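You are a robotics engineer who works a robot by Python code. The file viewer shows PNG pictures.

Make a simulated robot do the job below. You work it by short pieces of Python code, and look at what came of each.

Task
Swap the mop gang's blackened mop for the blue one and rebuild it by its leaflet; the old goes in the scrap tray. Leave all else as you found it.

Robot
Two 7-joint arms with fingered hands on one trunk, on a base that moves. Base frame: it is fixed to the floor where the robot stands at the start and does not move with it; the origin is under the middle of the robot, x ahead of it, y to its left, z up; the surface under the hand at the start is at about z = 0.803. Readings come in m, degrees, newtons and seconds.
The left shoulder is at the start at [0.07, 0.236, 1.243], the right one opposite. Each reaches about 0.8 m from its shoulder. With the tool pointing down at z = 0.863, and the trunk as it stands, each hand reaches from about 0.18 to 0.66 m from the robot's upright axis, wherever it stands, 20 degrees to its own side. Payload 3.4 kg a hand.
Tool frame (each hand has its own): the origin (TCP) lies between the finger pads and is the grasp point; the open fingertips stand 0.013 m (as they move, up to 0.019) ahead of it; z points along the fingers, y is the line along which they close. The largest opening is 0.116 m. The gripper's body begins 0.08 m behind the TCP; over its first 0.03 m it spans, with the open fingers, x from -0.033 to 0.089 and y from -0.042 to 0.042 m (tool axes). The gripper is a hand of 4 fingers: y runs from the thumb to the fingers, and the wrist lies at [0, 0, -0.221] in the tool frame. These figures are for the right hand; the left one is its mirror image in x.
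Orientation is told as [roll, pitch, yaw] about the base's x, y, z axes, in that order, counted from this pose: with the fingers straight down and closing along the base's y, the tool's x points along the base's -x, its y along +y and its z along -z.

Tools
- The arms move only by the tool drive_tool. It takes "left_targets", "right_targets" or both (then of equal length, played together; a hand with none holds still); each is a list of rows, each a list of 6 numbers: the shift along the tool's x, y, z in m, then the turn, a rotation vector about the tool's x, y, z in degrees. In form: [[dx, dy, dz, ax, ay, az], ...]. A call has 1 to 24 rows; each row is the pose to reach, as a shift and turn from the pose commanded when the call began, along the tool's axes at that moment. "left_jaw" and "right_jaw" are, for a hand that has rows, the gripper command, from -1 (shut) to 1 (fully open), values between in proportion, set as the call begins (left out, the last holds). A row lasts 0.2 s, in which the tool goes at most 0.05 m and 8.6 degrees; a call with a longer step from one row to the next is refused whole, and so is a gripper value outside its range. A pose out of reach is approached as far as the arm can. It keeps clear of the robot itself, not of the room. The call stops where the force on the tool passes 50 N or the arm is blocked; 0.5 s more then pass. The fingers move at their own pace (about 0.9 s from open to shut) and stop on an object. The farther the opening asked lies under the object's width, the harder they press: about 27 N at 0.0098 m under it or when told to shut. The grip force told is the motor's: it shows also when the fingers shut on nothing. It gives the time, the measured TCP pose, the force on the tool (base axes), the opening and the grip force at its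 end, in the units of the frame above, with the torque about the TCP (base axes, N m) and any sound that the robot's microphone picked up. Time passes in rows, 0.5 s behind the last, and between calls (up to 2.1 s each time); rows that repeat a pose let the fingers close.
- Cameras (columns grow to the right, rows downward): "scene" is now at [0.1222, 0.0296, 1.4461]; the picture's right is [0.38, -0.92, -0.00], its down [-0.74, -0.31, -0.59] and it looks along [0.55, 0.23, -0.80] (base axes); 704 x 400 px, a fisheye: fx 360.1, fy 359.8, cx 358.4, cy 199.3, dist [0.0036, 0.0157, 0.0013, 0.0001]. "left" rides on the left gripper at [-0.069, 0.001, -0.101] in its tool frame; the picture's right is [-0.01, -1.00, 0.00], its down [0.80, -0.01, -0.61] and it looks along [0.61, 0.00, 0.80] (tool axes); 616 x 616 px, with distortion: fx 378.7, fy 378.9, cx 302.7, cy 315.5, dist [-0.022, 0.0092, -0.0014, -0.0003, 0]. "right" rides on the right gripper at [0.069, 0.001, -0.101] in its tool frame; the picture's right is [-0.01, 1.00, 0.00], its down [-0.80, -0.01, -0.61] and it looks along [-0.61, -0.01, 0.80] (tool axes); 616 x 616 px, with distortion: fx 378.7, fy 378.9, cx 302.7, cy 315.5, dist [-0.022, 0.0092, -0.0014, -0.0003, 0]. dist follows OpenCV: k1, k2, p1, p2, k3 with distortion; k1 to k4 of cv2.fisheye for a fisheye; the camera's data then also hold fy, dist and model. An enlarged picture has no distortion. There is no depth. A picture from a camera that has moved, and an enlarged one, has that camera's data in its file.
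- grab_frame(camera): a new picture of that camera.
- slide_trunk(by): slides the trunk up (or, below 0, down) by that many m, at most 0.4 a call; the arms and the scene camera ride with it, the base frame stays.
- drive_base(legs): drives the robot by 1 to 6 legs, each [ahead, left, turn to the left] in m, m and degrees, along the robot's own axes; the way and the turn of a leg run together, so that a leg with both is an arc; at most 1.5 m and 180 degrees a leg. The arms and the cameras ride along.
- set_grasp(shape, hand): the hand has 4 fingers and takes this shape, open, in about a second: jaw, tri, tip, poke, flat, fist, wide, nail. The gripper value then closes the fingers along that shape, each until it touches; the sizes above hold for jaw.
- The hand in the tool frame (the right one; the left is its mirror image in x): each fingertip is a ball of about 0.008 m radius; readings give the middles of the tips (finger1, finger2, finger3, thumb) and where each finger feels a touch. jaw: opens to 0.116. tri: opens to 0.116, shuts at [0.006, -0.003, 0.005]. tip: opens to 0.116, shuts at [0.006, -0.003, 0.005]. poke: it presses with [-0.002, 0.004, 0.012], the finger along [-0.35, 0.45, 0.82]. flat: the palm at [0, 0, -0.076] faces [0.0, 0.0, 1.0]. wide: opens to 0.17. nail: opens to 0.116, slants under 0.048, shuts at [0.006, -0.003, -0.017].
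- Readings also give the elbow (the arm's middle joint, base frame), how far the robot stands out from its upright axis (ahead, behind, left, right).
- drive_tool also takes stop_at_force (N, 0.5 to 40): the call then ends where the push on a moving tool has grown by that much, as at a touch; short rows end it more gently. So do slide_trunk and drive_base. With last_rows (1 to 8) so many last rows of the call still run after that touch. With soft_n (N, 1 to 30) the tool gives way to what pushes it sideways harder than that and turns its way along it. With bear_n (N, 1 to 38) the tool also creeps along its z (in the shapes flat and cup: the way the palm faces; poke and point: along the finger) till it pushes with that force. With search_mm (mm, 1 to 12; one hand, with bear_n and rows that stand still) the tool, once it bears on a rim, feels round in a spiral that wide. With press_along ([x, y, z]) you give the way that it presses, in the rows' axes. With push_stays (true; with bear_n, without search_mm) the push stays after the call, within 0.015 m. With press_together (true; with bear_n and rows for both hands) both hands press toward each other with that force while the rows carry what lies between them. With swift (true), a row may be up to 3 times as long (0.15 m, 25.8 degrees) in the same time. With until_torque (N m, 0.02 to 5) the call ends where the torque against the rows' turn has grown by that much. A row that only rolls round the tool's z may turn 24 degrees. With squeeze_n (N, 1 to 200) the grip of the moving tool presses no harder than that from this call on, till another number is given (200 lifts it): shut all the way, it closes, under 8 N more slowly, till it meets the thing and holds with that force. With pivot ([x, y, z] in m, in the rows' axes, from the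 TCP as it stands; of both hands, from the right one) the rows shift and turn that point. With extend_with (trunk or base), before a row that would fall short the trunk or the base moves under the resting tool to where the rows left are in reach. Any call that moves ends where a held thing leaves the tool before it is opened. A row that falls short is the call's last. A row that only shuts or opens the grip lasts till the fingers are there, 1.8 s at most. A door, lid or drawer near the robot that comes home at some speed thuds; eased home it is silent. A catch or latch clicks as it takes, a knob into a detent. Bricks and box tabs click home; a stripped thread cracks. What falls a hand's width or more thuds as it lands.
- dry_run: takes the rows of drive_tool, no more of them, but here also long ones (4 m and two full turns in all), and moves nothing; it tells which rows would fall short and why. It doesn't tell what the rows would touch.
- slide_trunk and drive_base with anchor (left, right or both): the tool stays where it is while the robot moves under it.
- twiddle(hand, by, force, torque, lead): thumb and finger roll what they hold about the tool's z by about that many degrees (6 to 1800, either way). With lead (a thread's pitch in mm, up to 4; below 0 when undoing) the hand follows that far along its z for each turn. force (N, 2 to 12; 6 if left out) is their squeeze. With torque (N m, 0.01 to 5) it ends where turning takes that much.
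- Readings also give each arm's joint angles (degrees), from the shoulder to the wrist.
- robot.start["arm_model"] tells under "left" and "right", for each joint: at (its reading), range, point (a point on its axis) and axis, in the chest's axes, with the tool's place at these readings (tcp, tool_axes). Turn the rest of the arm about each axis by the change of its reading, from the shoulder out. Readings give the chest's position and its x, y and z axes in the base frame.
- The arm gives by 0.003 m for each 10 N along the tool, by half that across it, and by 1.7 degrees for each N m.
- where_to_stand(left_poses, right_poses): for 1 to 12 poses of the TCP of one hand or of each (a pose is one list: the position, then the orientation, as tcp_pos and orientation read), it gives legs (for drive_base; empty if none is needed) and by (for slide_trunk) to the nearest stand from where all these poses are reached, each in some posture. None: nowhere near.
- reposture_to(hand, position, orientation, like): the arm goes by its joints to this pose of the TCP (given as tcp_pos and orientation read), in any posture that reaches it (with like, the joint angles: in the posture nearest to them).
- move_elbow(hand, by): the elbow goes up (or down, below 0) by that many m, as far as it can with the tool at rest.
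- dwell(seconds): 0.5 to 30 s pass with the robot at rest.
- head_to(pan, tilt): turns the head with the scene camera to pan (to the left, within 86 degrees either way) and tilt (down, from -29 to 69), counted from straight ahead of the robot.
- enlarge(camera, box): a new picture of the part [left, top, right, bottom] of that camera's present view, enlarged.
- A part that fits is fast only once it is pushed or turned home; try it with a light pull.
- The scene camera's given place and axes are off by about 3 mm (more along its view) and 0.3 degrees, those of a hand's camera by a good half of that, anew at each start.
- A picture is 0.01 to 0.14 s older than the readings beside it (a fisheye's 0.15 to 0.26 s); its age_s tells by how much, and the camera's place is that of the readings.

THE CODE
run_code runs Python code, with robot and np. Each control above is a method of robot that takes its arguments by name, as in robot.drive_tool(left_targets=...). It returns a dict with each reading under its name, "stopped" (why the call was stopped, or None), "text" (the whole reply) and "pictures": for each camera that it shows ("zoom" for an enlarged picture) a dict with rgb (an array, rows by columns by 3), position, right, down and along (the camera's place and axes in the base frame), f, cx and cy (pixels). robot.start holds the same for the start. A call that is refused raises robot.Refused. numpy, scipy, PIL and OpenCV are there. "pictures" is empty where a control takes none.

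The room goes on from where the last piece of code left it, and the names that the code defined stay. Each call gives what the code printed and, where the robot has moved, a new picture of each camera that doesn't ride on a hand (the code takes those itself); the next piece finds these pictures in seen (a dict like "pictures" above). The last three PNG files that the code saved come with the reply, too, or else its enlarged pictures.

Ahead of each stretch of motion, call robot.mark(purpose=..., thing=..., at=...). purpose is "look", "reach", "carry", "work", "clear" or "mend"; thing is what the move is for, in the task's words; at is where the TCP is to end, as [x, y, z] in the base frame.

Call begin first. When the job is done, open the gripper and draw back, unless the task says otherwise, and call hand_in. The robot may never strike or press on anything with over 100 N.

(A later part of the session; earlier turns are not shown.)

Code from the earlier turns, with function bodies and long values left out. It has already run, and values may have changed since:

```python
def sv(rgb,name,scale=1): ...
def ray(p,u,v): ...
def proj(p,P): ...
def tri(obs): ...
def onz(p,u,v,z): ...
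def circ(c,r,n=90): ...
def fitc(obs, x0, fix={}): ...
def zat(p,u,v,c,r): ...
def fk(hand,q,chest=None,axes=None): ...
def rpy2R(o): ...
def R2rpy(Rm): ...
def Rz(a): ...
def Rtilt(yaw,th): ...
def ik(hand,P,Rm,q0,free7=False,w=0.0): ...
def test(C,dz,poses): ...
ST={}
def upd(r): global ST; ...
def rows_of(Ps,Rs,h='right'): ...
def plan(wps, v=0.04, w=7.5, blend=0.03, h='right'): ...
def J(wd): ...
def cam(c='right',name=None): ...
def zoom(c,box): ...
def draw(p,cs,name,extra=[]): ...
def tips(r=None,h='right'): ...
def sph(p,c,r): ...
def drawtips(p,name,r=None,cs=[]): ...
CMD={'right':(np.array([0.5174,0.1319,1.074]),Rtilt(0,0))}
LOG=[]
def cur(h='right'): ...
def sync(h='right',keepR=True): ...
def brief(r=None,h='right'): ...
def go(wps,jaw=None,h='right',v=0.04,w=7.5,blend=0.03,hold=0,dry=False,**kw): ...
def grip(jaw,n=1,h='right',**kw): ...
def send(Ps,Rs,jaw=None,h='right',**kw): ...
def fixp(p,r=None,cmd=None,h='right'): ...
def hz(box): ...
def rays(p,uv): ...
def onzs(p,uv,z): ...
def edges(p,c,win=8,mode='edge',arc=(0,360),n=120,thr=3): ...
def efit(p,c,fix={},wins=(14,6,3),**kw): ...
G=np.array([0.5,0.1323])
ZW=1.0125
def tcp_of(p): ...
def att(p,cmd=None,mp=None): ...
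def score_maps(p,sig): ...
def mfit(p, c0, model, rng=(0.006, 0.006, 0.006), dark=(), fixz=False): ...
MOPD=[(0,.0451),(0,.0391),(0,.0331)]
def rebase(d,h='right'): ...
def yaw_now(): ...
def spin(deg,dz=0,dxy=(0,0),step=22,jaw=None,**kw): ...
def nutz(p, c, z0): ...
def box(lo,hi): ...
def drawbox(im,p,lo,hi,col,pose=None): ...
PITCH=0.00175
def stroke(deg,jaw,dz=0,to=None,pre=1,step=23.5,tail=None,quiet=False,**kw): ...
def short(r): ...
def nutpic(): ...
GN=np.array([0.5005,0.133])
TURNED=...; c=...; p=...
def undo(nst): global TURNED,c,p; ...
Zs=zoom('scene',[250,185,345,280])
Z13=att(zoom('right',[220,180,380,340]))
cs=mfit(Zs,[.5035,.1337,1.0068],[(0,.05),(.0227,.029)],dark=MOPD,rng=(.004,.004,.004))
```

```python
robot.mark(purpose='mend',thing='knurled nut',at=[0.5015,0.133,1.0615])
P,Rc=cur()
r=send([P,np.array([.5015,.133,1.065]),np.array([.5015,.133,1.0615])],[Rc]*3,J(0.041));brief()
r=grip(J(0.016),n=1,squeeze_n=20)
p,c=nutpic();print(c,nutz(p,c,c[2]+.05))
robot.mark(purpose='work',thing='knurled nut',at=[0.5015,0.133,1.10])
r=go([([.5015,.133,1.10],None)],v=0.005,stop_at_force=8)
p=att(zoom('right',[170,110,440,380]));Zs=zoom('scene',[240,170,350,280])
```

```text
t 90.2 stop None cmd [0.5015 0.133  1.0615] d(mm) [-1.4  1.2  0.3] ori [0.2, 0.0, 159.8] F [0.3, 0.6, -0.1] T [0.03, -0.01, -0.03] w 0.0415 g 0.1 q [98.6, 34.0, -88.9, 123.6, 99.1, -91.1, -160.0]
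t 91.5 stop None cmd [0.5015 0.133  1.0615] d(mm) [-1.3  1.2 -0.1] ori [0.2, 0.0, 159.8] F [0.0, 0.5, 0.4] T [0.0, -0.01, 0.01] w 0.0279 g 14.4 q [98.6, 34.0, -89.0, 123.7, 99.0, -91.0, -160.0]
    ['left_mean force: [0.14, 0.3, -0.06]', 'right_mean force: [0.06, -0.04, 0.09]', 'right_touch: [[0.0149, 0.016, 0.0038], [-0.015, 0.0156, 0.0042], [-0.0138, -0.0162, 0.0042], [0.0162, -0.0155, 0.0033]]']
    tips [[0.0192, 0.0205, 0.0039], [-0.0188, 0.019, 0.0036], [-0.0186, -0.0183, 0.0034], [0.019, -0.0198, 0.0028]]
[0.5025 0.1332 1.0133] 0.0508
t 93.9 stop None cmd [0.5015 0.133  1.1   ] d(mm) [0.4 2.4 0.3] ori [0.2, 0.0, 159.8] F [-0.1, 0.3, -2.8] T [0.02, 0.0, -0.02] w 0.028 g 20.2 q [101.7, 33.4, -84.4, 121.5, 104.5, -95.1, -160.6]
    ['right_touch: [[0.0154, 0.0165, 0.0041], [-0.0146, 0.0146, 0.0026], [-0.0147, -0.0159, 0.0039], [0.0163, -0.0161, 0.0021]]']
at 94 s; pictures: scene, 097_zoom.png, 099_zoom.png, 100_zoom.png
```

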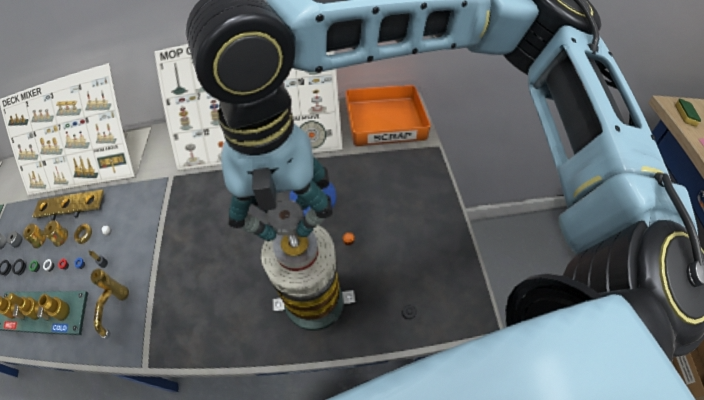

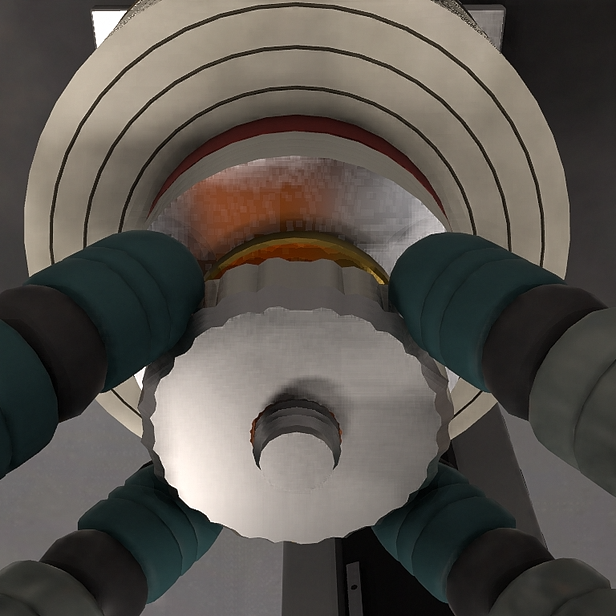

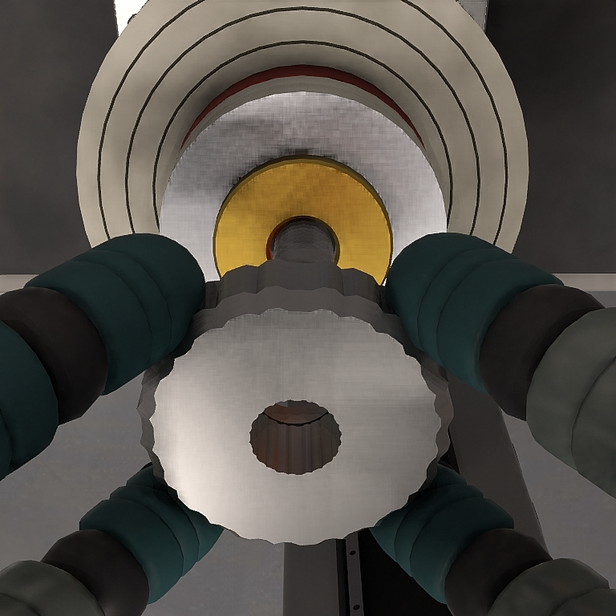

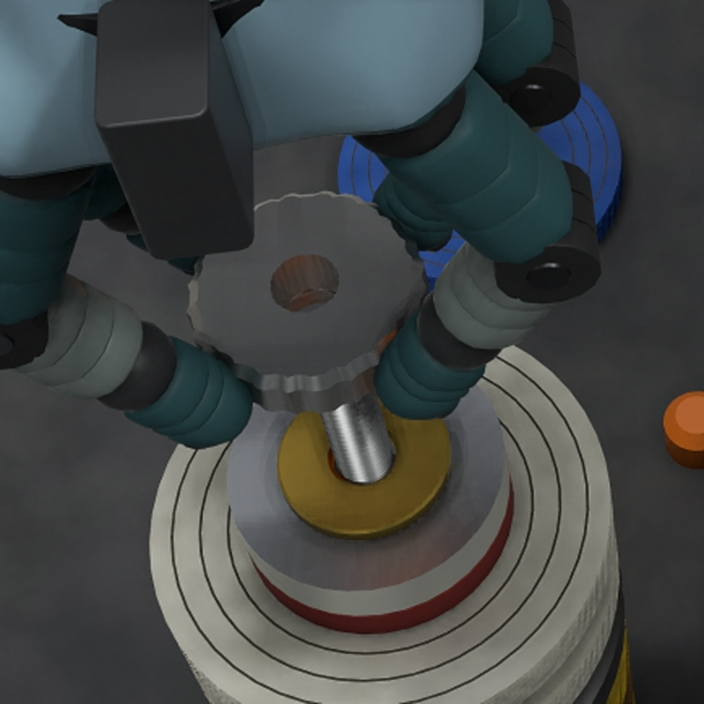

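```python
NUT=np.array([0.49,-0.015])
robot.mark(purpose='carry',thing='knurled nut',at=[*NUT,0.821])
r=go([([0.497,0.06,1.11],Rtilt(145,0)),([*NUT,1.05],Rtilt(128,0)),([*NUT,0.832],Rtilt(90,0))],v=0.045)
r=go([([*NUT,0.814],None)],v=0.003,stop_at_force=2.5)
NUTPOSE=CMD['right'][0].copy()
p=att(zoom('right',[170,110,440,380]))
Zs=zoom('scene',[255,205,335,285])
```

```text
t 97.7 stop None cmd [ 0.49  -0.015  0.832] d(mm) [-2.   2.1  1.6] ori [0.2, -0.3, 90.1] F [-0.1, -0.1, -1.8] T [-0.01, 0.0, -0.01] w 0.0281 g 20.0 q [71.5, 61.5, -108.0, 125.2, 61.6, -68.0, -109.4]
    ['right_touch: [[0.0151, 0.0166, 0.0036], [-0.015, 0.0151, 0.0027], [-0.0144, -0.0165, 0.0026], [0.016, -0.0155, 0.003]]']
t 100.0 stop stopped in row 8 (right hand): the force on the tool changed by as much as was asked; the commanded pose now lies on the row's line, as far along as the tool got cmd [ 0.49   -0.015   0.8177] d(mm) [ 0.4  1.6 -0. ] ori [0.2, -0.3, 90.1] F [-0.7, 0.5, 0.1] T [0.01, 0.01, -0.01] w 0.0281 g 19.5 q [69.8, 60.2, -108.6, 122.9, 60.0, -66.3, -109.3]
    ['right_touch: [[0.0147, 0.015, 0.0043], [-0.0149, 0.0138, 0.0033], [-0.0155, -0.0155, 0.003], [0.0158, -0.0162, 0.0032]]', "stopped in row 8 (right hand): the force on the tool changed by as much as was asked; the commanded pose now lies on the row's line, as far along as the tool got"]
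at 100 s; pictures: scene, 104_zoom.png, 105_zoom.png
```

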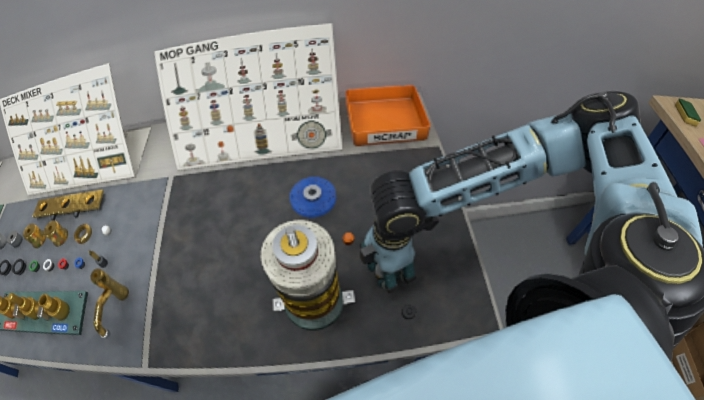

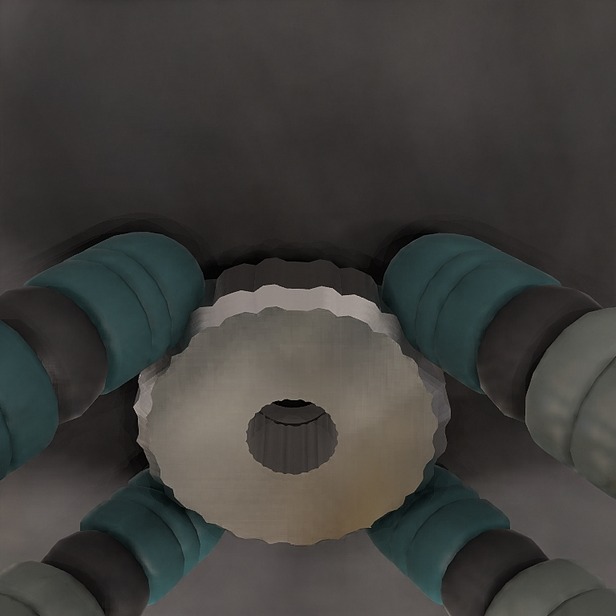

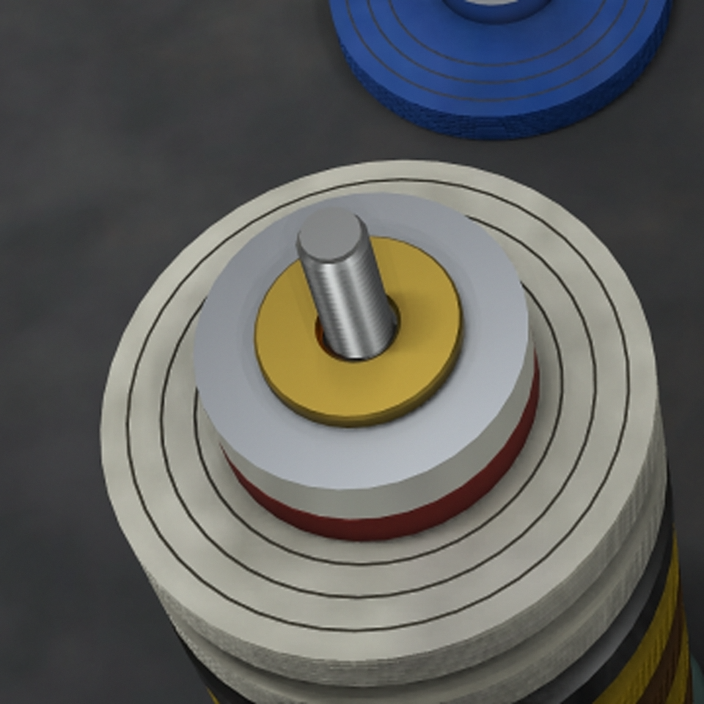

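```python
robot.mark(purpose='clear',thing='knurled nut',at=[*NUT,0.87])
grip(J(0.048))
robot.mark(purpose='reach',thing='flange with washer',at=[*G,1.036])
r=go([([*NUT,1.06],None),([0.495,0.06,1.115],None),([*G,1.10],None),([*G,1.05],None)],jaw=J(0.066),v=0.045,blend=0.025)
FL=[(0,.05),(.0227,.029)]
p=att(zoom('right',[150,90,460,400]));c=mfit(p,[*G,ZW],FL,dark=MOPD);print(c)
print(efit(p,[*c[0][:2],c[0][2]+.026,.018],{3:.018},wins=(8,4)))
```

```text
t 101.2 stop None cmd [ 0.49   -0.015   0.8177] d(mm) [0.3 1.5 0.4] ori [0.2, -0.3, 90.1] F [0.4, 0.5, 0.8] T [0.0, 0.01, 0.02] w 0.0484 g 0.0 q [69.8, 60.2, -108.6, 122.9, 60.1, -66.3, -109.4]
    ['left_mean force: [0.08, 0.0, 0.11]', 'right_mean force: [0.1, 0.03, -0.2]']
    tips [[0.0191, 0.0323, 0.0052], [-0.0194, 0.0322, 0.0061], [-0.0189, -0.0319, 0.0046], [0.0179, -0.0322, 0.0058]]
t 104.2 stop None cmd [0.5    0.1323 1.05  ] d(mm) [ 1.6  5.  -1.5] ori [0.2, 0.0, 89.9] F [0.9, -0.3, -0.4] T [0.02, 0.0, 0.0] w 0.0661 g 0.1 q [96.7, 33.6, -89.4, 123.3, 97.1, -90.6, -90.1]
(array([0.4998, 0.1292, 1.0148]), 446, 0.101)
(array([0.4998, 0.1291, 1.0409, 0.018 ]), 115, 0.039)
at 104 s; pictures: scene, 109_zoom.png
```

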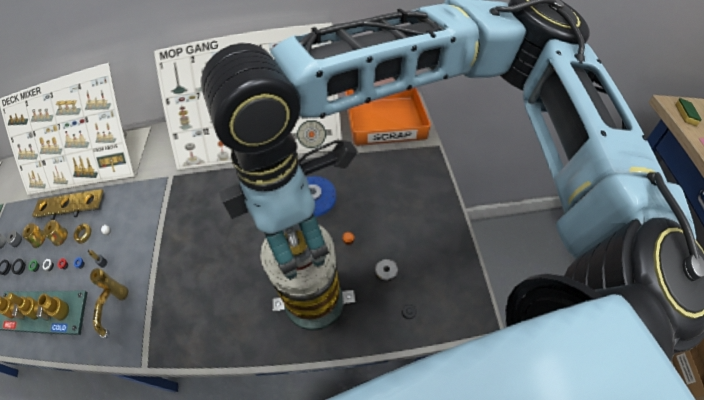

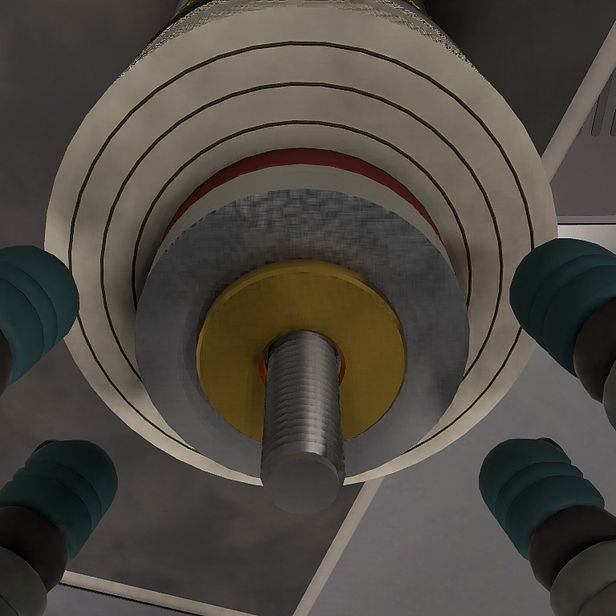

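```python
rebase(c[0]-np.array([*G,ZW]))
r=go([([*G,1.0355],None)],v=0.015)
p=att(zoom('right',[150,90,460,400]));c=mfit(p,[*G,ZW],FL,dark=MOPD);print(c)
r=grip(J(0.036),squeeze_n=18)
p=att(zoom('right',[150,90,460,400]));c=mfit(p,[*G,ZW],FL,dark=MOPD);print(c)
```

```text
t 105.1 stop None cmd [0.5    0.1323 1.0355] d(mm) [-1.  -1.7  2.8] ori [0.2, -0.1, 89.9] F [-0.5, -0.8, -0.5] T [0.03, 0.01, 0.0] w 0.0661 g 0.2 q [96.6, 34.7, -91.3, 124.6, 95.9, -88.9, -90.2]
(array([0.5017, 0.1341, 1.0103]), 439, 0.111)
t 106.9 stop None cmd [0.5    0.1323 1.0355] d(mm) [-0.8 -1.3  1.4] ori [0.2, -0.1, 89.9] F [0.7, 1.1, -0.8] T [0.0, -0.06, -0.01] w 0.043 g 18.0 q [96.5, 34.8, -91.3, 124.7, 95.8, -88.8, -90.2]
    ['left_mean force: [-0.03, 0.03, 0.13]', 'right_mean force: [0.4, -0.23, 0.19]', 'right_touch: [[0.0163, 0.0222, 0.0036], [-0.0159, 0.0247, 0.0038], [-0.0151, -0.0249, 0.0038], [0.0155, -0.0249, 0.004]]']
    tips [[0.0188, 0.0273, 0.004], [-0.0183, 0.0288, 0.004], [-0.0196, -0.0291, 0.0038], [0.0192, -0.0273, 0.0024]]
(array([0.5015, 0.1339, 1.011 ]), 321, 0.127)
at 107 s; pictures: scene, 112_zoom.png, 114_zoom.png
```

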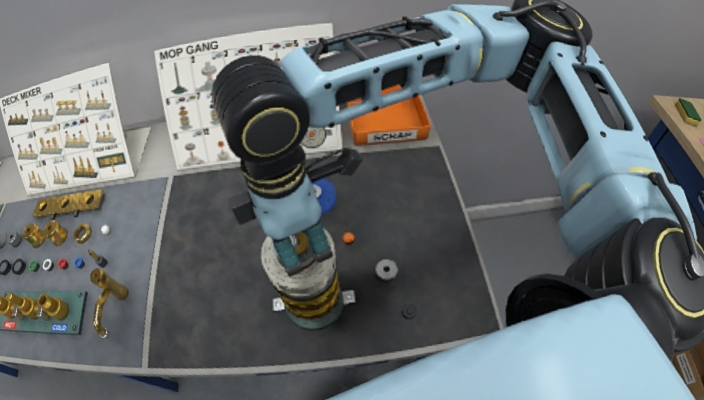

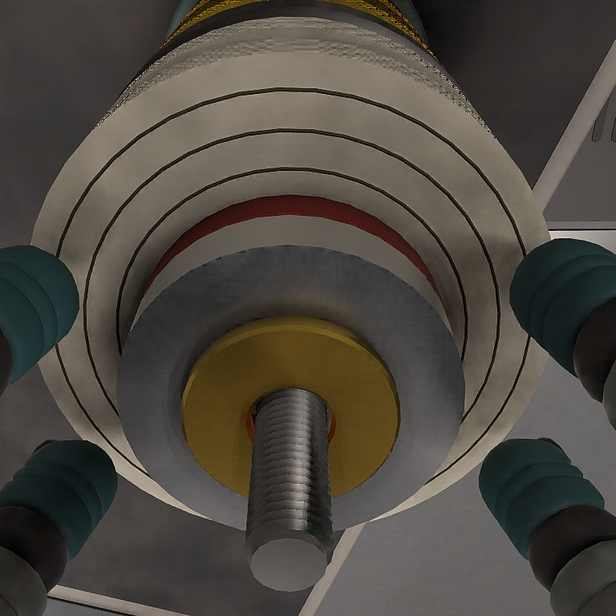

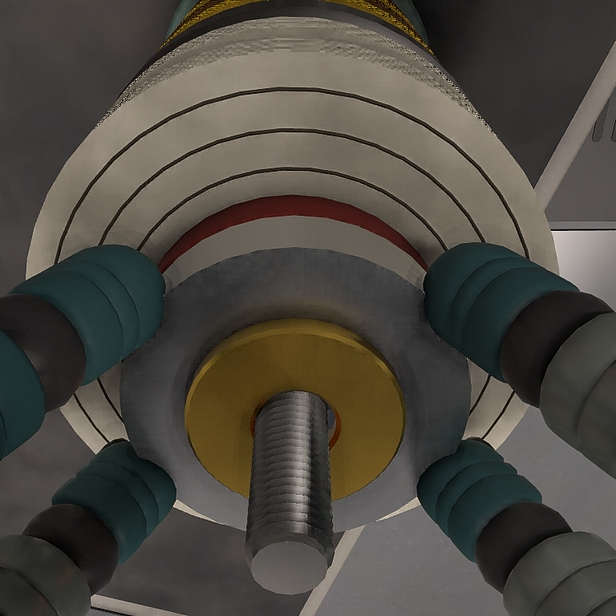

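```python
robot.mark(purpose='carry',thing='flange with washer',at=[0.575,-0.065,0.819])
r=go([([.5005,.133,1.095],None)],v=0.006,stop_at_force=10)
pF=att(zoom('right',[150,90,460,400]))
Zs=zoom('scene',[245,185,350,290])
```

```text
t 109.9 stop None cmd [0.5005 0.133  1.095 ] d(mm) [-1.2 -2.   3.7] ori [0.2, -0.1, 89.9] F [-0.6, 0.2, -1.2] T [-0.04, 0.01, 0.0] w 0.043 g 18.4 q [101.4, 34.5, -84.4, 122.5, 104.4, -94.9, -90.9]
    ['right_touch: [[0.0162, 0.0233, 0.0036], [-0.0159, 0.025, 0.0038], [-0.0164, -0.0256, 0.0037], [0.0149, -0.0243, 0.0039]]']
at 110 s; pictures: scene, 117_zoom.png, 118_zoom.png
```

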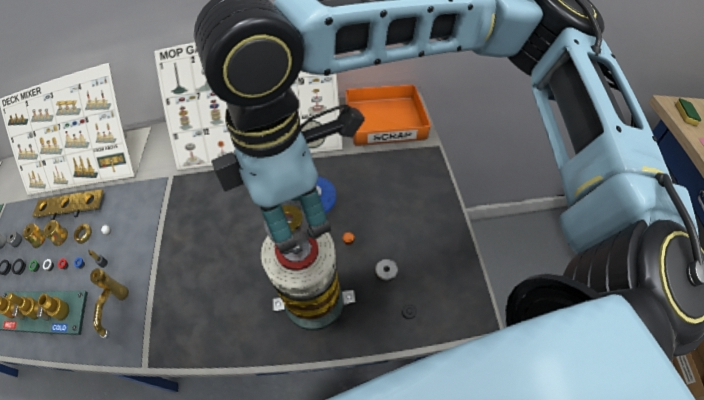

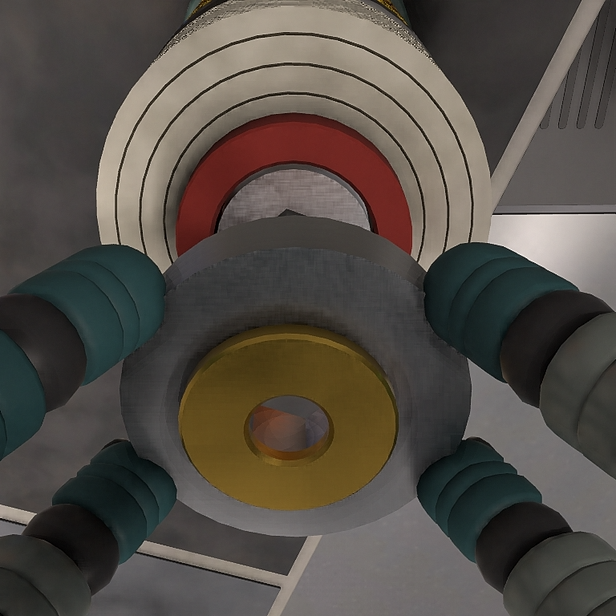

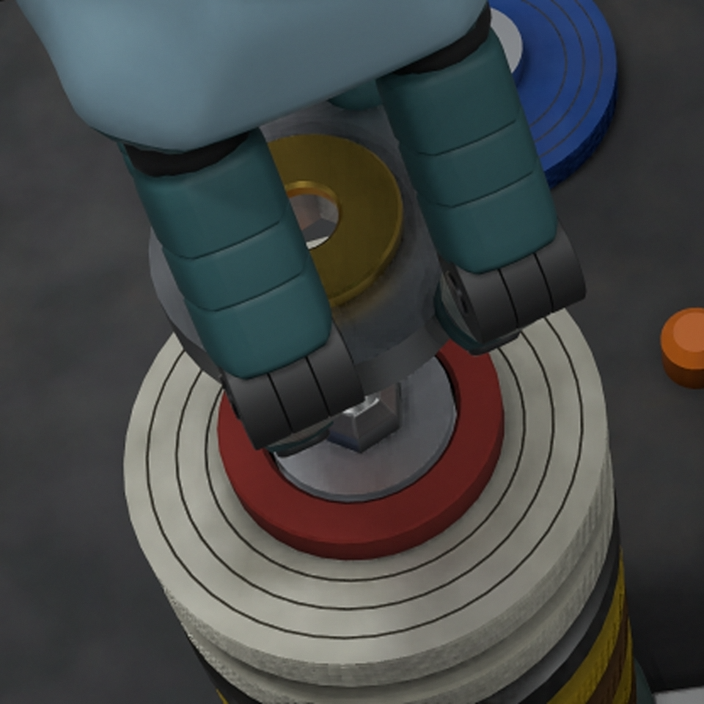

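```python
FLA=np.array([0.575,-0.065])
r=go([([0.53,0.05,1.10],None),([*FLA,1.02],None),([*FLA,0.828],None)],v=0.04)
r=go([([*FLA,0.808],None)],v=0.003,stop_at_force=2.5)
FLAPOSE=CMD['right'][0].copy()
pF2=att(zoom('right',[150,90,460,400]))
Zg=zoom('scene',[255,205,335,285])
print(ST['chest position'])
```

```text
t 113.8 stop None cmd [ 0.575 -0.065  0.828] d(mm) [-1.8 -2.4  2.1] ori [0.3, -0.1, 90.0] F [-0.1, 0.1, -1.1] T [0.01, -0.01, -0.05] w 0.0424 g 18.3 q [72.7, 60.4, -102.6, 106.8, 72.7, -66.5, -128.9]
    ['right_touch: [[0.016, 0.0222, 0.0036], [-0.0157, 0.0237, 0.0039], [-0.0162, -0.0263, 0.0041], [0.0156, -0.0237, 0.0031]]']
t 115.7 stop stopped in row 7 (right hand): the force on the tool changed by as much as was asked; the commanded pose now lies on the row's line, as far along as the tool got cmd [ 0.575  -0.065   0.8173] d(mm) [-0.9 -2.   0. ] ori [0.4, -0.1, 90.0] F [0.2, -0.7, 0.2] T [-0.01, 0.05, 0.02] w 0.0424 g 17.7 q [71.1, 59.3, -102.9, 105.2, 71.8, -65.1, -128.9]
    ['right_touch: [[0.016, 0.0214, 0.0035], [-0.0154, 0.0248, 0.0042], [-0.015, -0.0262, 0.0046], [0.0166, -0.024, 0.0024]]', "stopped in row 7 (right hand): the force on the tool changed by as much as was asked; the commanded pose now lies on the row's line, as far along as the tool got"]
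[0.1604, 0.1949, 1.2339]
at 116 s; pictures: scene, 122_zoom.png, 123_zoom.png
```

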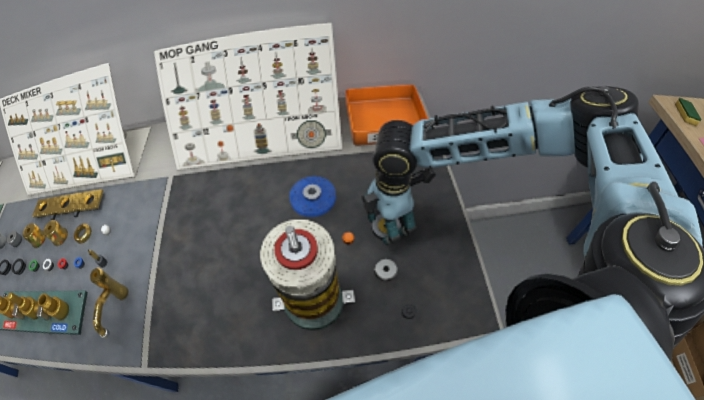

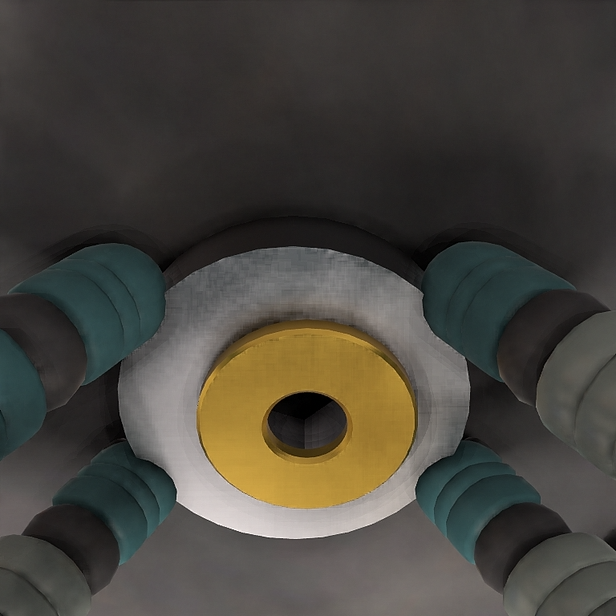

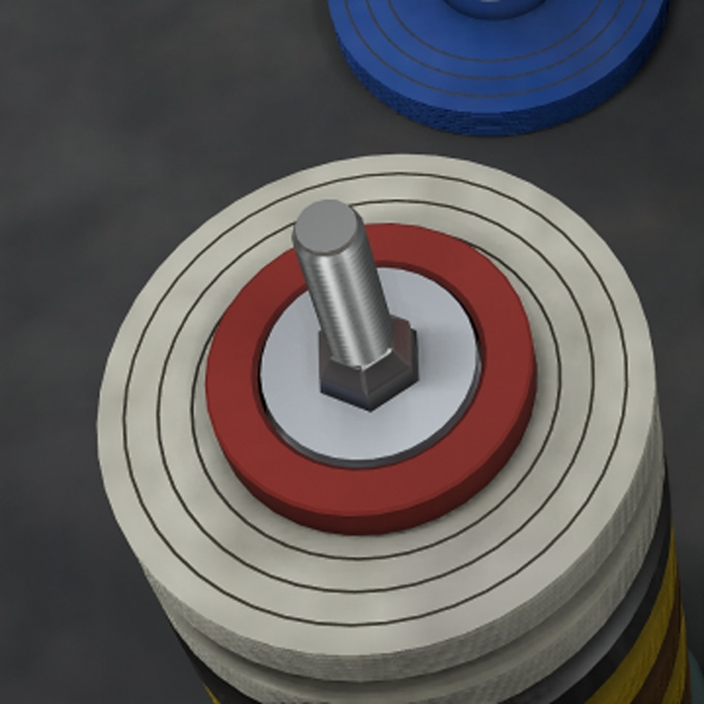

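```python
cs=mfit(Zg,[.5035,.1337,1.0068],[(0,.05)],dark=MOPD,rng=(.004,.004,.005));print(cs)
H=np.array([onz(Zg,u,v,cs[0][2]+.0103) for u,v in [(321,392),(370,410),(418,381)]]);print(H,np.linalg.norm(H[:,:2]-cs[0][:2],axis=1),np.degrees(np.arctan2(*(H[:,:2]-cs[0][:2])[:,::-1].T))%60, np.degrees(np.arctan2(*np.diff(H,axis=0)[:,1::-1].T))%60)
robot.mark(purpose='clear',thing='flange with washer',at=[*FLA,0.87])
grip(J(0.062))
robot.mark(purpose='reach',thing='upper white mop with its ring',at=[*G,1.0135])
r=go([([*FLA,1.04],None),([0.53,0.06,1.115],None),([*G,1.10],None),([*G,1.035],None)],jaw=1,v=0.045,blend=0.025)
MOP=[(0,.05)]
p=att(zoom('right',[130,90,480,440]));c=mfit(p,[*G,ZW],MOP,dark=MOPD);print(c)
```

```text
(array([0.5041, 0.1335, 1.0065]), 448, 0.055)
[[0.5022 0.1432 1.0168]
 [0.4949 0.1369 1.0168]
 [0.4962 0.1272 1.0168]] [0.0099 0.0097 0.0101] [40.856  39.8088 38.6322] [40.9265 37.6357]
t 116.9 stop None cmd [ 0.575  -0.065   0.8173] d(mm) [-1.  -1.8  0.2] ori [0.3, -0.1, 90.0] F [0.3, -0.1, 0.1] T [0.0, 0.0, 0.0] w 0.0618 g 0.1 q [71.1, 59.3, -102.9, 105.3, 71.6, -65.0, -128.8]
    ['left_mean force: [0.05, 0.01, -0.24]', 'right_mean force: [0.26, -0.3, -0.02]']
    tips [[0.0197, 0.0396, 0.0044], [-0.019, 0.0387, 0.0039], [-0.019, -0.0391, 0.0033], [0.0199, -0.04, 0.0051]]
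t 120.9 stop None cmd [0.5    0.1323 1.035 ] d(mm) [-1.3 -3.7 -0.2] ori [0.3, 0.0, 90.0] F [-1.4, 0.3, -0.4] T [0.02, -0.03, 0.01] w 0.1142 g 0.0 q [95.3, 35.6, -90.2, 125.1, 95.2, -89.8, -90.5]
(array([0.5017, 0.1377, 1.0128]), 413, 0.083)
at 121 s; pictures: scene, 127_zoom.png
```

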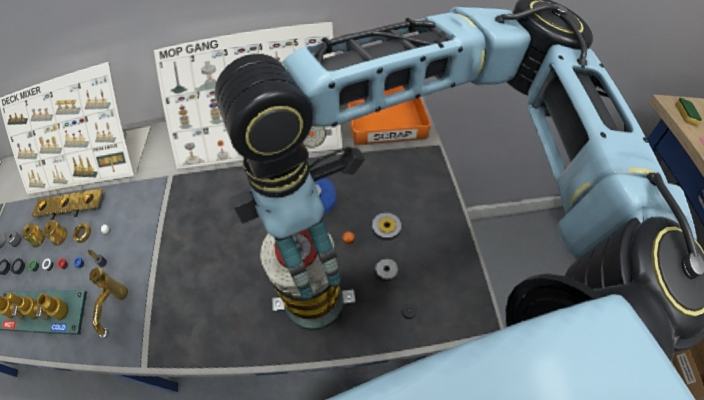

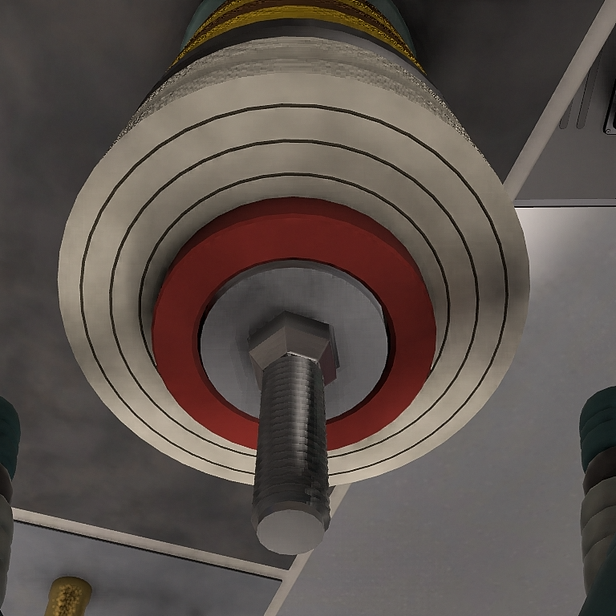

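```python
z=zoom('right',[130,90,480,440]);print(tcp_of(z))
p=att(z);c=mfit(p,[*G,ZW],MOP,dark=MOPD);print(c)
for a_,b_ in LOG[-14:]: print(a_,np.round((b_-a_)*1000,1))
```

```text
(array([0.4987, 0.129 , 1.0352]), array([ 0.1455, -0.2209, 89.9418]))
(array([0.5017, 0.1377, 1.0128]), 410, 0.08)
[0.5015 0.133  1.0615] [-1.4  1.2  0.3]
[0.5015 0.133  1.0615] [-1.3  1.2 -0.1]
[0.5015 0.133  1.1   ] [0.4 2.4 0.3]
[ 0.49  -0.015  0.832] [-2.   2.1  1.6]
[ 0.49   -0.015   0.8177] [ 0.4  1.6 -0. ]
[ 0.49   -0.015   0.8177] [0.3 1.5 0.4]
[0.5    0.1323 1.05  ] [ 1.6  5.  -1.5]
[0.5    0.1323 1.0355] [-1.  -1.7  2.8]
[0.5    0.1323 1.0355] [-0.8 -1.3  1.4]
[0.5005 0.133  1.095 ] [-1.2 -2.   3.7]
[ 0.575 -0.065  0.828] [-1.8 -2.4  2.1]
[ 0.575  -0.065   0.8173] [-0.9 -2.   0. ]
[ 0.575  -0.065   0.8173] [-1.  -1.8  0.2]
[0.5    0.1323 1.035 ] [-1.3 -3.7 -0.2]
at 121 s; pictures: 129_zoom.png
```

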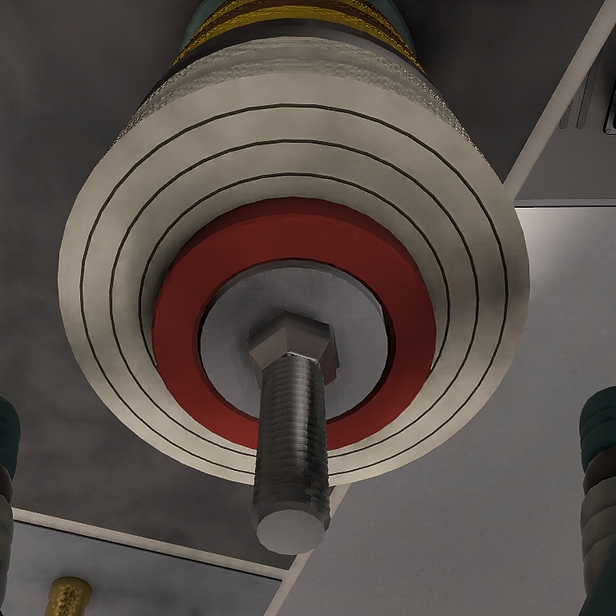

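```python
rebase([0.0016,0.0030,-0.001])
r=go([([*G,1.0135],None)],v=0.012)
p=att(zoom('right',[70,90,540,520]));c=mfit(p,[*G,ZW],MOP,dark=MOPD);print(c)
off=c[0]-np.array([*G,ZW])
if np.abs(off).max()<0.0025:
    r=grip(J(0.082),squeeze_n=20)
    p=att(zoom('right',[70,90,540,520]));c=mfit(p,[*G,ZW],MOP,dark=MOPD);print(c)
```

```text
t 122.2 stop None cmd [0.5    0.1323 1.0135] d(mm) [ 1.3 -0.7 -0.4] ori [0.3, 0.0, 90.0] F [0.2, 0.1, 0.2] T [0.0, -0.07, -0.03] w 0.1142 g 0.0 q [93.0, 34.6, -92.3, 124.5, 91.7, -88.0, -90.1]
(array([0.5003, 0.1336, 1.013 ]), 399, 0.094)
t 123.7 stop None cmd [0.5    0.1323 1.0135] d(mm) [ 1.4 -0.7 -0.7] ori [0.3, 0.0, 90.0] F [0.9, 0.4, 0.0] T [-0.01, 0.01, 0.0] w 0.0862 g 13.4 q [93.0, 34.6, -92.3, 124.5, 91.7, -88.0, -90.1]
    ['left_mean force: [-0.09, -0.07, -0.19]', 'right_mean force: [0.21, -0.02, -0.27]', 'right_touch: [[0.0171, 0.0471, 0.0035], [-0.0171, 0.0482, 0.0032], [-0.0167, -0.0461, 0.0026], [0.0166, -0.0461, 0.0036]]']
    tips [[0.0187, 0.0517, 0.0048], [-0.0192, 0.0529, 0.0054], [-0.0183, -0.0508, 0.0049], [0.0197, -0.0497, 0.0051]]
(array([0.4999, 0.1337, 1.0134]), 396, 0.117)
at 124 s; pictures: scene, 131_zoom.png, 133_zoom.png
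```

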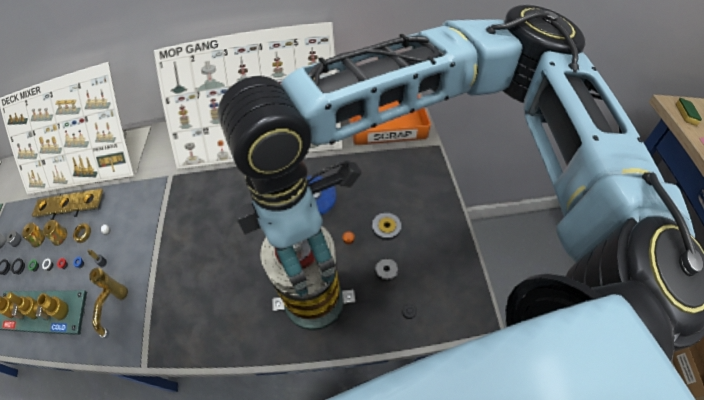

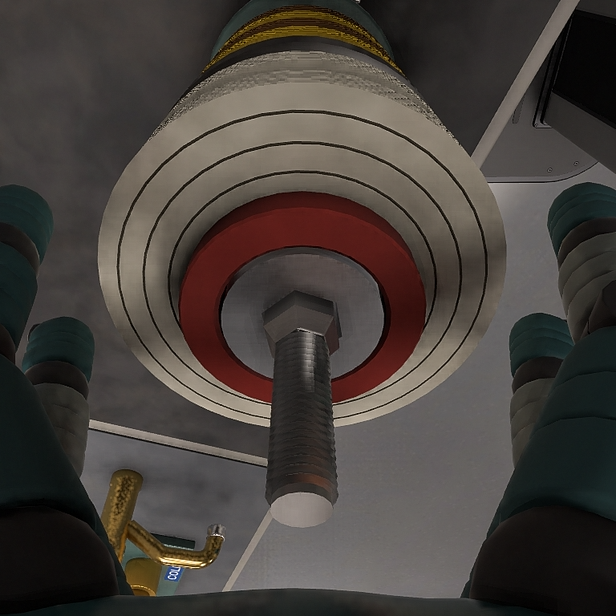

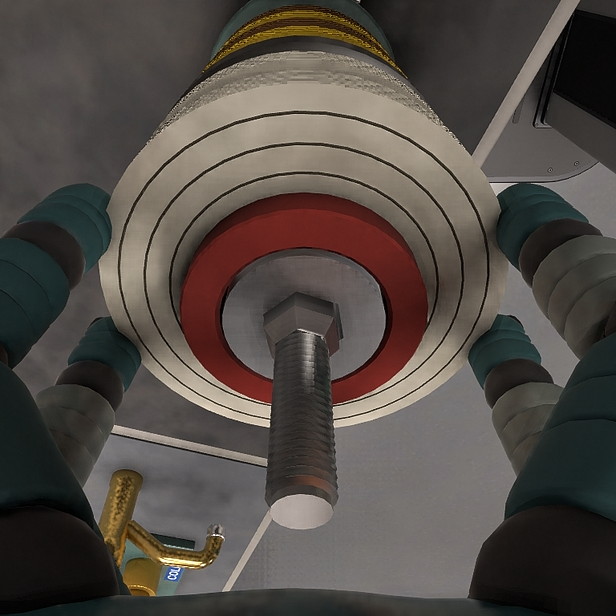

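```python
W1=np.array([0.465,-0.135])
robot.mark(purpose='carry',thing='upper white mop with its ring',at=[*W1,0.817])
r=go([([.5,.133,1.098],None)],v=0.006,stop_at_force=10)
if not r['stopped']:
    p=att(zoom('right',[70,90,540,520]))
    r=go([([0.49,0.0,1.10],None),([*W1,1.0],None),([*W1,0.828],None)],v=0.04)
    r=go([([*W1,0.808],None)],v=0.003,stop_at_force=2.5)
    W1POSE=CMD['right'][0].copy()
    p=att(zoom('right',[70,90,540,520]))
    Zg=zoom('scene',[255,205,345,295])
```

```text
t 128.0 stop None cmd [0.5   0.133 1.098] d(mm) [ 1.1 -1.4  0.9] ori [0.3, 0.0, 90.0] F [-0.4, 0.3, -0.1] T [-0.03, 0.0, 0.0] w 0.0877 g 15.5 q [101.0, 33.9, -83.5, 121.6, 104.5, -95.8, -91.0]
    ['right_touch: [[0.0171, 0.0472, 0.0031], [-0.0169, 0.0477, 0.002], [-0.0167, -0.0462, 0.0039], [0.0159, -0.0465, 0.0037]]']
t 132.4 stop None cmd [ 0.465 -0.135  0.828] d(mm) [-0.1  2.1  0.9] ori [0.3, -0.1, 90.0] F [-0.1, 0.1, -0.6] T [0.02, -0.02, 0.0] w 0.0867 g 13.4 q [66.5, 84.8, -105.2, 126.1, 63.1, -61.1, -131.3]
    ['right_touch: [[0.0162, 0.0471, 0.0032], [-0.0163, 0.0482, 0.0027], [-0.0173, -0.0478, 0.004], [0.016, -0.0465, 0.0035]]']
t 134.2 stop stopped in row 6 (right hand): the force on the tool changed by as much as was asked; the commanded pose now lies on the row's line, as far along as the tool got cmd [ 0.465  -0.135   0.8161] d(mm) [ 1.   2.4 -0. ] ori [0.3, -0.1, 90.0] F [0.0, -0.5, -0.7] T [-0.01, -0.04, 0.04] w 0.0873 g 13.2 q [65.1, 83.4, -105.7, 124.3, 62.1, -59.5, -130.9]
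    ['right_touch: [[0.0169, 0.0466, 0.0023], [-0.0173, 0.0484, 0.0028], [-0.017, -0.0474, 0.0033], [0.0158, -0.0465, 0.0041]]', "stopped in row 6 (right hand): the force on the tool changed by as much as was asked; the commanded pose now lies on the row's line, as far along as the tool got"]
at 134 s; pictures: scene, 136_zoom.png, 139_zoom.png, 140_zoom.png
```

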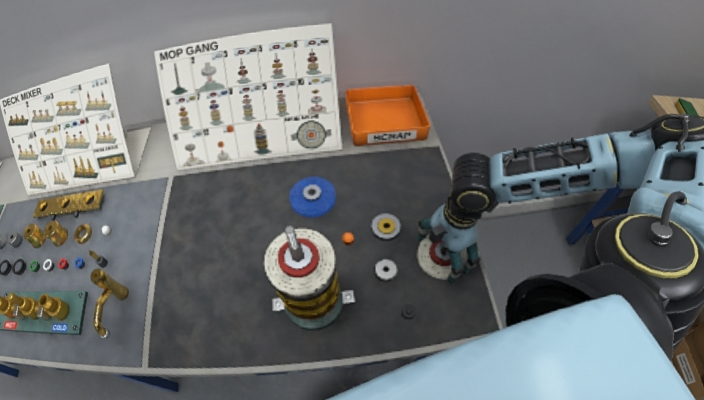

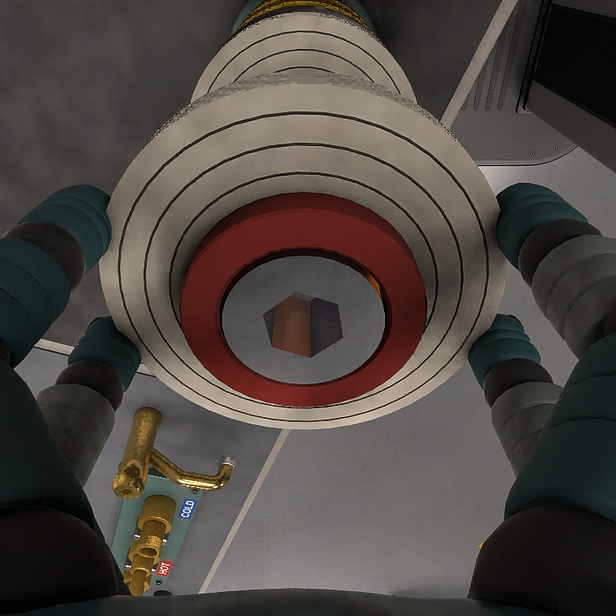

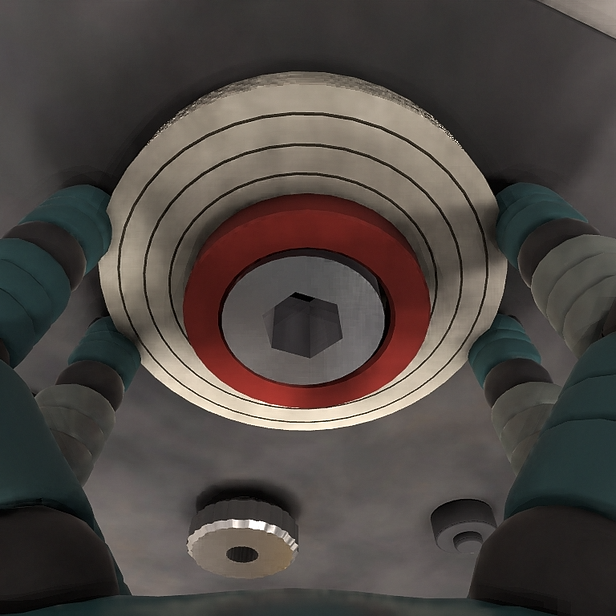

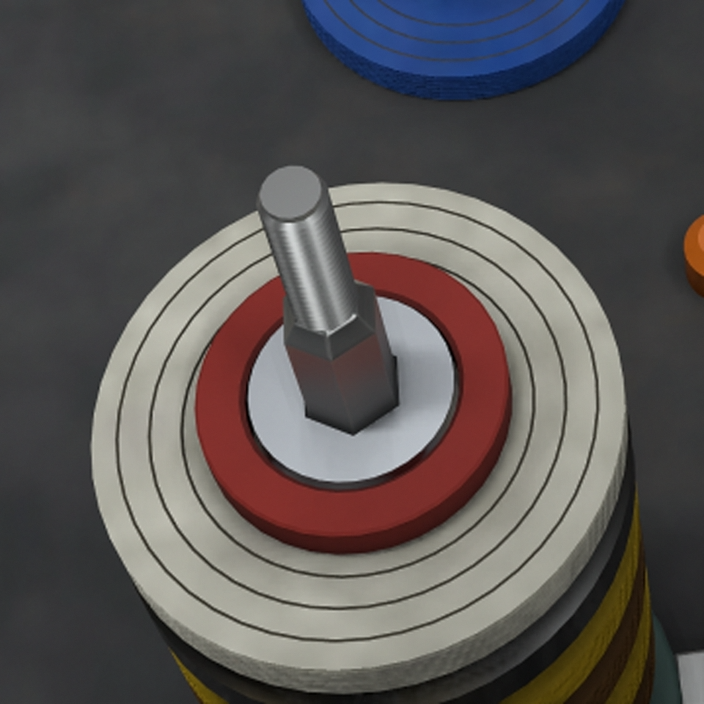

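```python
cs=mfit(Zg,[.5041,.1335,1.0065-.0235],[(0,.05)],dark=MOPD,rng=(.004,.004,.005));print(cs, cs[0][2]-1.0065)
TH=47
PIN=np.array([0.019,0,0.004])
def Bpose(Q,az,back=0,th=None):
    Rm=Rtilt(az,th or TH);return np.array(Q,float)-Rm@(PIN+[0,0,back]),Rm
Q2=np.array([*G,0.985])
wp=[([*W1,0.90],None),([0.475,-0.08,1.0],Rtilt(90,25)),Bpose(Q2,90,0.07),Bpose(Q2,90,0.03)]
go(wp,dry=True)
go(wp+[Bpose(Q2,90),Bpose(Q2+[0,0,.11],90)],dry=True)
W2=np.array([0.665,-0.165])
go(wp+[Bpose(Q2,90),Bpose(Q2+[0,0,.11],90),Bpose([.6,0,1.09],65),Bpose([*W2,.95],35),Bpose([*W2,.812],30)],dry=True)
```

```text
(array([0.5036, 0.1337, 0.9826]), 443, 0.052) -0.0239010414402
every row is in reach
right fingertips at the last pose, as now bent (base frame): [[0.45, 0.112, 1.007], [0.448, 0.138, 1.034], [0.552, 0.138, 1.034], [0.551, 0.112, 1.007]]
every row is in reach
right fingertips at the last pose, as now bent (base frame): [[0.45, 0.134, 1.096], [0.448, 0.16, 1.124], [0.552, 0.159, 1.124], [0.551, 0.134, 1.096]]
every row is in reach
right fingertips at the last pose, as now bent (base frame): [[0.641, -0.119, 0.812], [0.662, -0.105, 0.84], [0.714, -0.195, 0.84], [0.691, -0.207, 0.812]]
at 134 s; pictures: scene
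```

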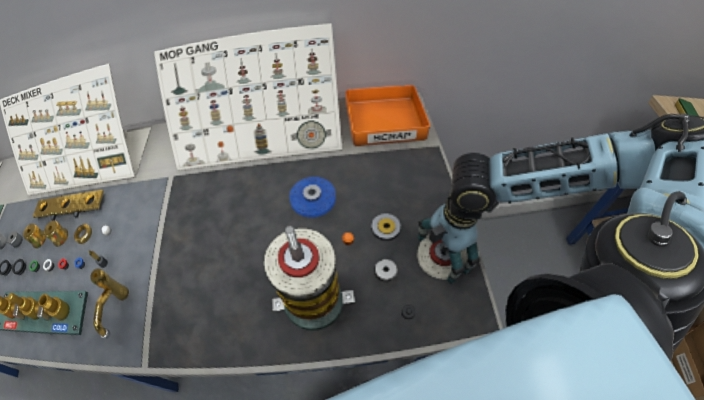

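```python
ZW2=ZW-0.024;ZK=ZW-0.048
Q2=np.array([*G,ZW2-0.0045])
robot.mark(purpose='clear',thing='upper white mop with its ring',at=[*W1,0.88])
grip(1)
robot.mark(purpose='reach',thing='lower white mop with its ring',at=list(Bpose(Q2,90)[0]))
r=go([([*W1,0.88],None),([0.475,-0.06,1.02],Rtilt(90,28)),Bpose(Q2+[0,0,.01],90,0.075),Bpose(Q2,90,0.03)],v=0.04,blend=0.025,hold=1)
p=att(zoom('right',[70,60,540,520]));c=mfit(p,[*G,ZW2],MOP,dark=MOPD);print(c)
draw(p,[(*c[0],.05),(*c[0][:2],1.0707+c[0][2]-ZW2,.0049)],'a.png')
Zg=zoom('scene',[235,170,435,340]);sv(Zg['rgb'],'b.png')
```

```text
t 135.4 stop None cmd [ 0.465  -0.135   0.8161] d(mm) [1.  2.5 0.2] ori [0.3, -0.1, 90.0] F [-0.3, 0.3, -0.6] T [0.05, 0.03, -0.04] w 0.1158 g 0.0 q [65.1, 83.4, -105.6, 124.3, 62.1, -59.5, -130.9]
    ['left_mean force: [-0.09, 0.05, 0.0]', 'right_mean force: [-0.24, -0.36, -0.35]']
    tips [[0.0191, 0.0663, 0.0052], [-0.0189, 0.0668, 0.0048], [-0.0193, -0.0665, 0.0045], [0.019, -0.0663, 0.0044]]
t 138.4 stop None cmd [0.5    0.1204 1.0211] d(mm) [0.5 0.2 6.2] ori [0.1, -47.3, 90.2] F [0.4, -0.1, -0.2] T [0.0, -0.02, 0.03] w 0.1159 g 0.0 q [80.4, 73.3, -92.9, 134.6, 109.5, -43.8, -132.6]
(array([0.5011, 0.1328, 0.9829]), 320, 0.155)
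at 138 s; pictures: scene, a.png, b.png
```

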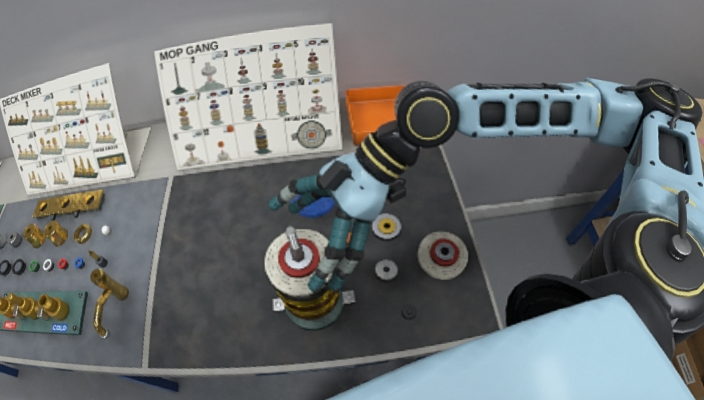

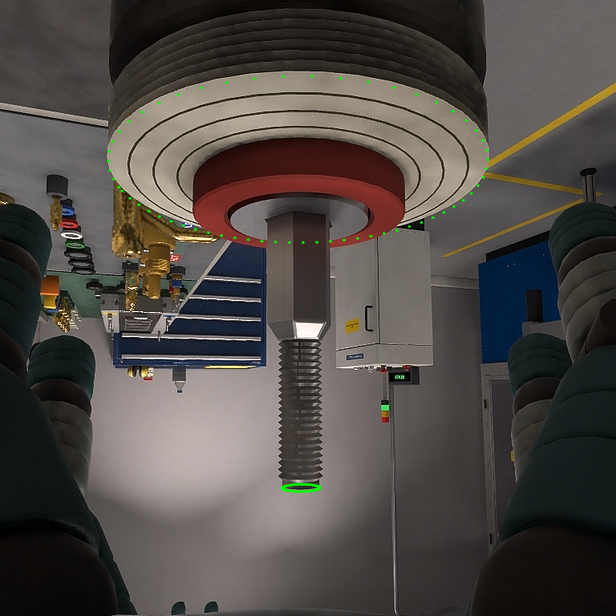

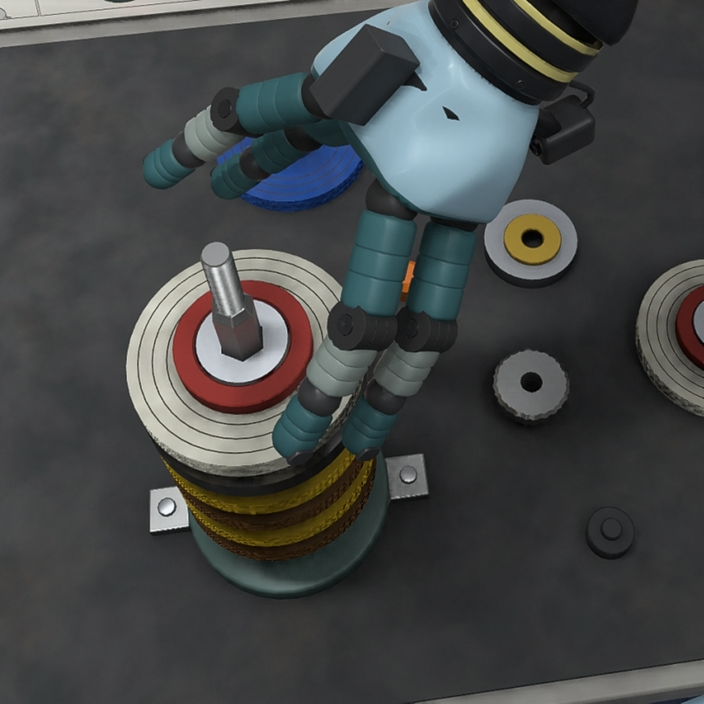

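```python
print(ST['chest position'],ST['trunk travel left (down, up)'])
rebase([0.0007,0.0003,-0.003])
r=go([Bpose(Q2,90)],v=0.012)
print(ST['chest position'])
p=att(zoom('right',[70,60,540,520]));c=mfit(p,[*G,ZW2],MOP,dark=MOPD);print(c)
drawtips(p,'a.png',cs=[(*c[0],.05)])
```

```text
[0.1605, 0.1941, 1.2372] [-0.744, 0.196]
t 139.7 stop None cmd [0.5    0.1423 1.0006] d(mm) [ 2.1  3.1 -0.9] ori [0.0, -47.4, 90.2] F [0.3, -0.2, -0.1] T [-0.03, -0.01, 0.0] w 0.1159 g 0.1 q [77.7, 67.3, -95.3, 132.5, 102.3, -39.5, -128.1]
[0.1602, 0.1958, 1.2377]
(array([0.4991, 0.1312, 0.9889]), 280, 0.182)
at 140 s; pictures: scene, a.png
```

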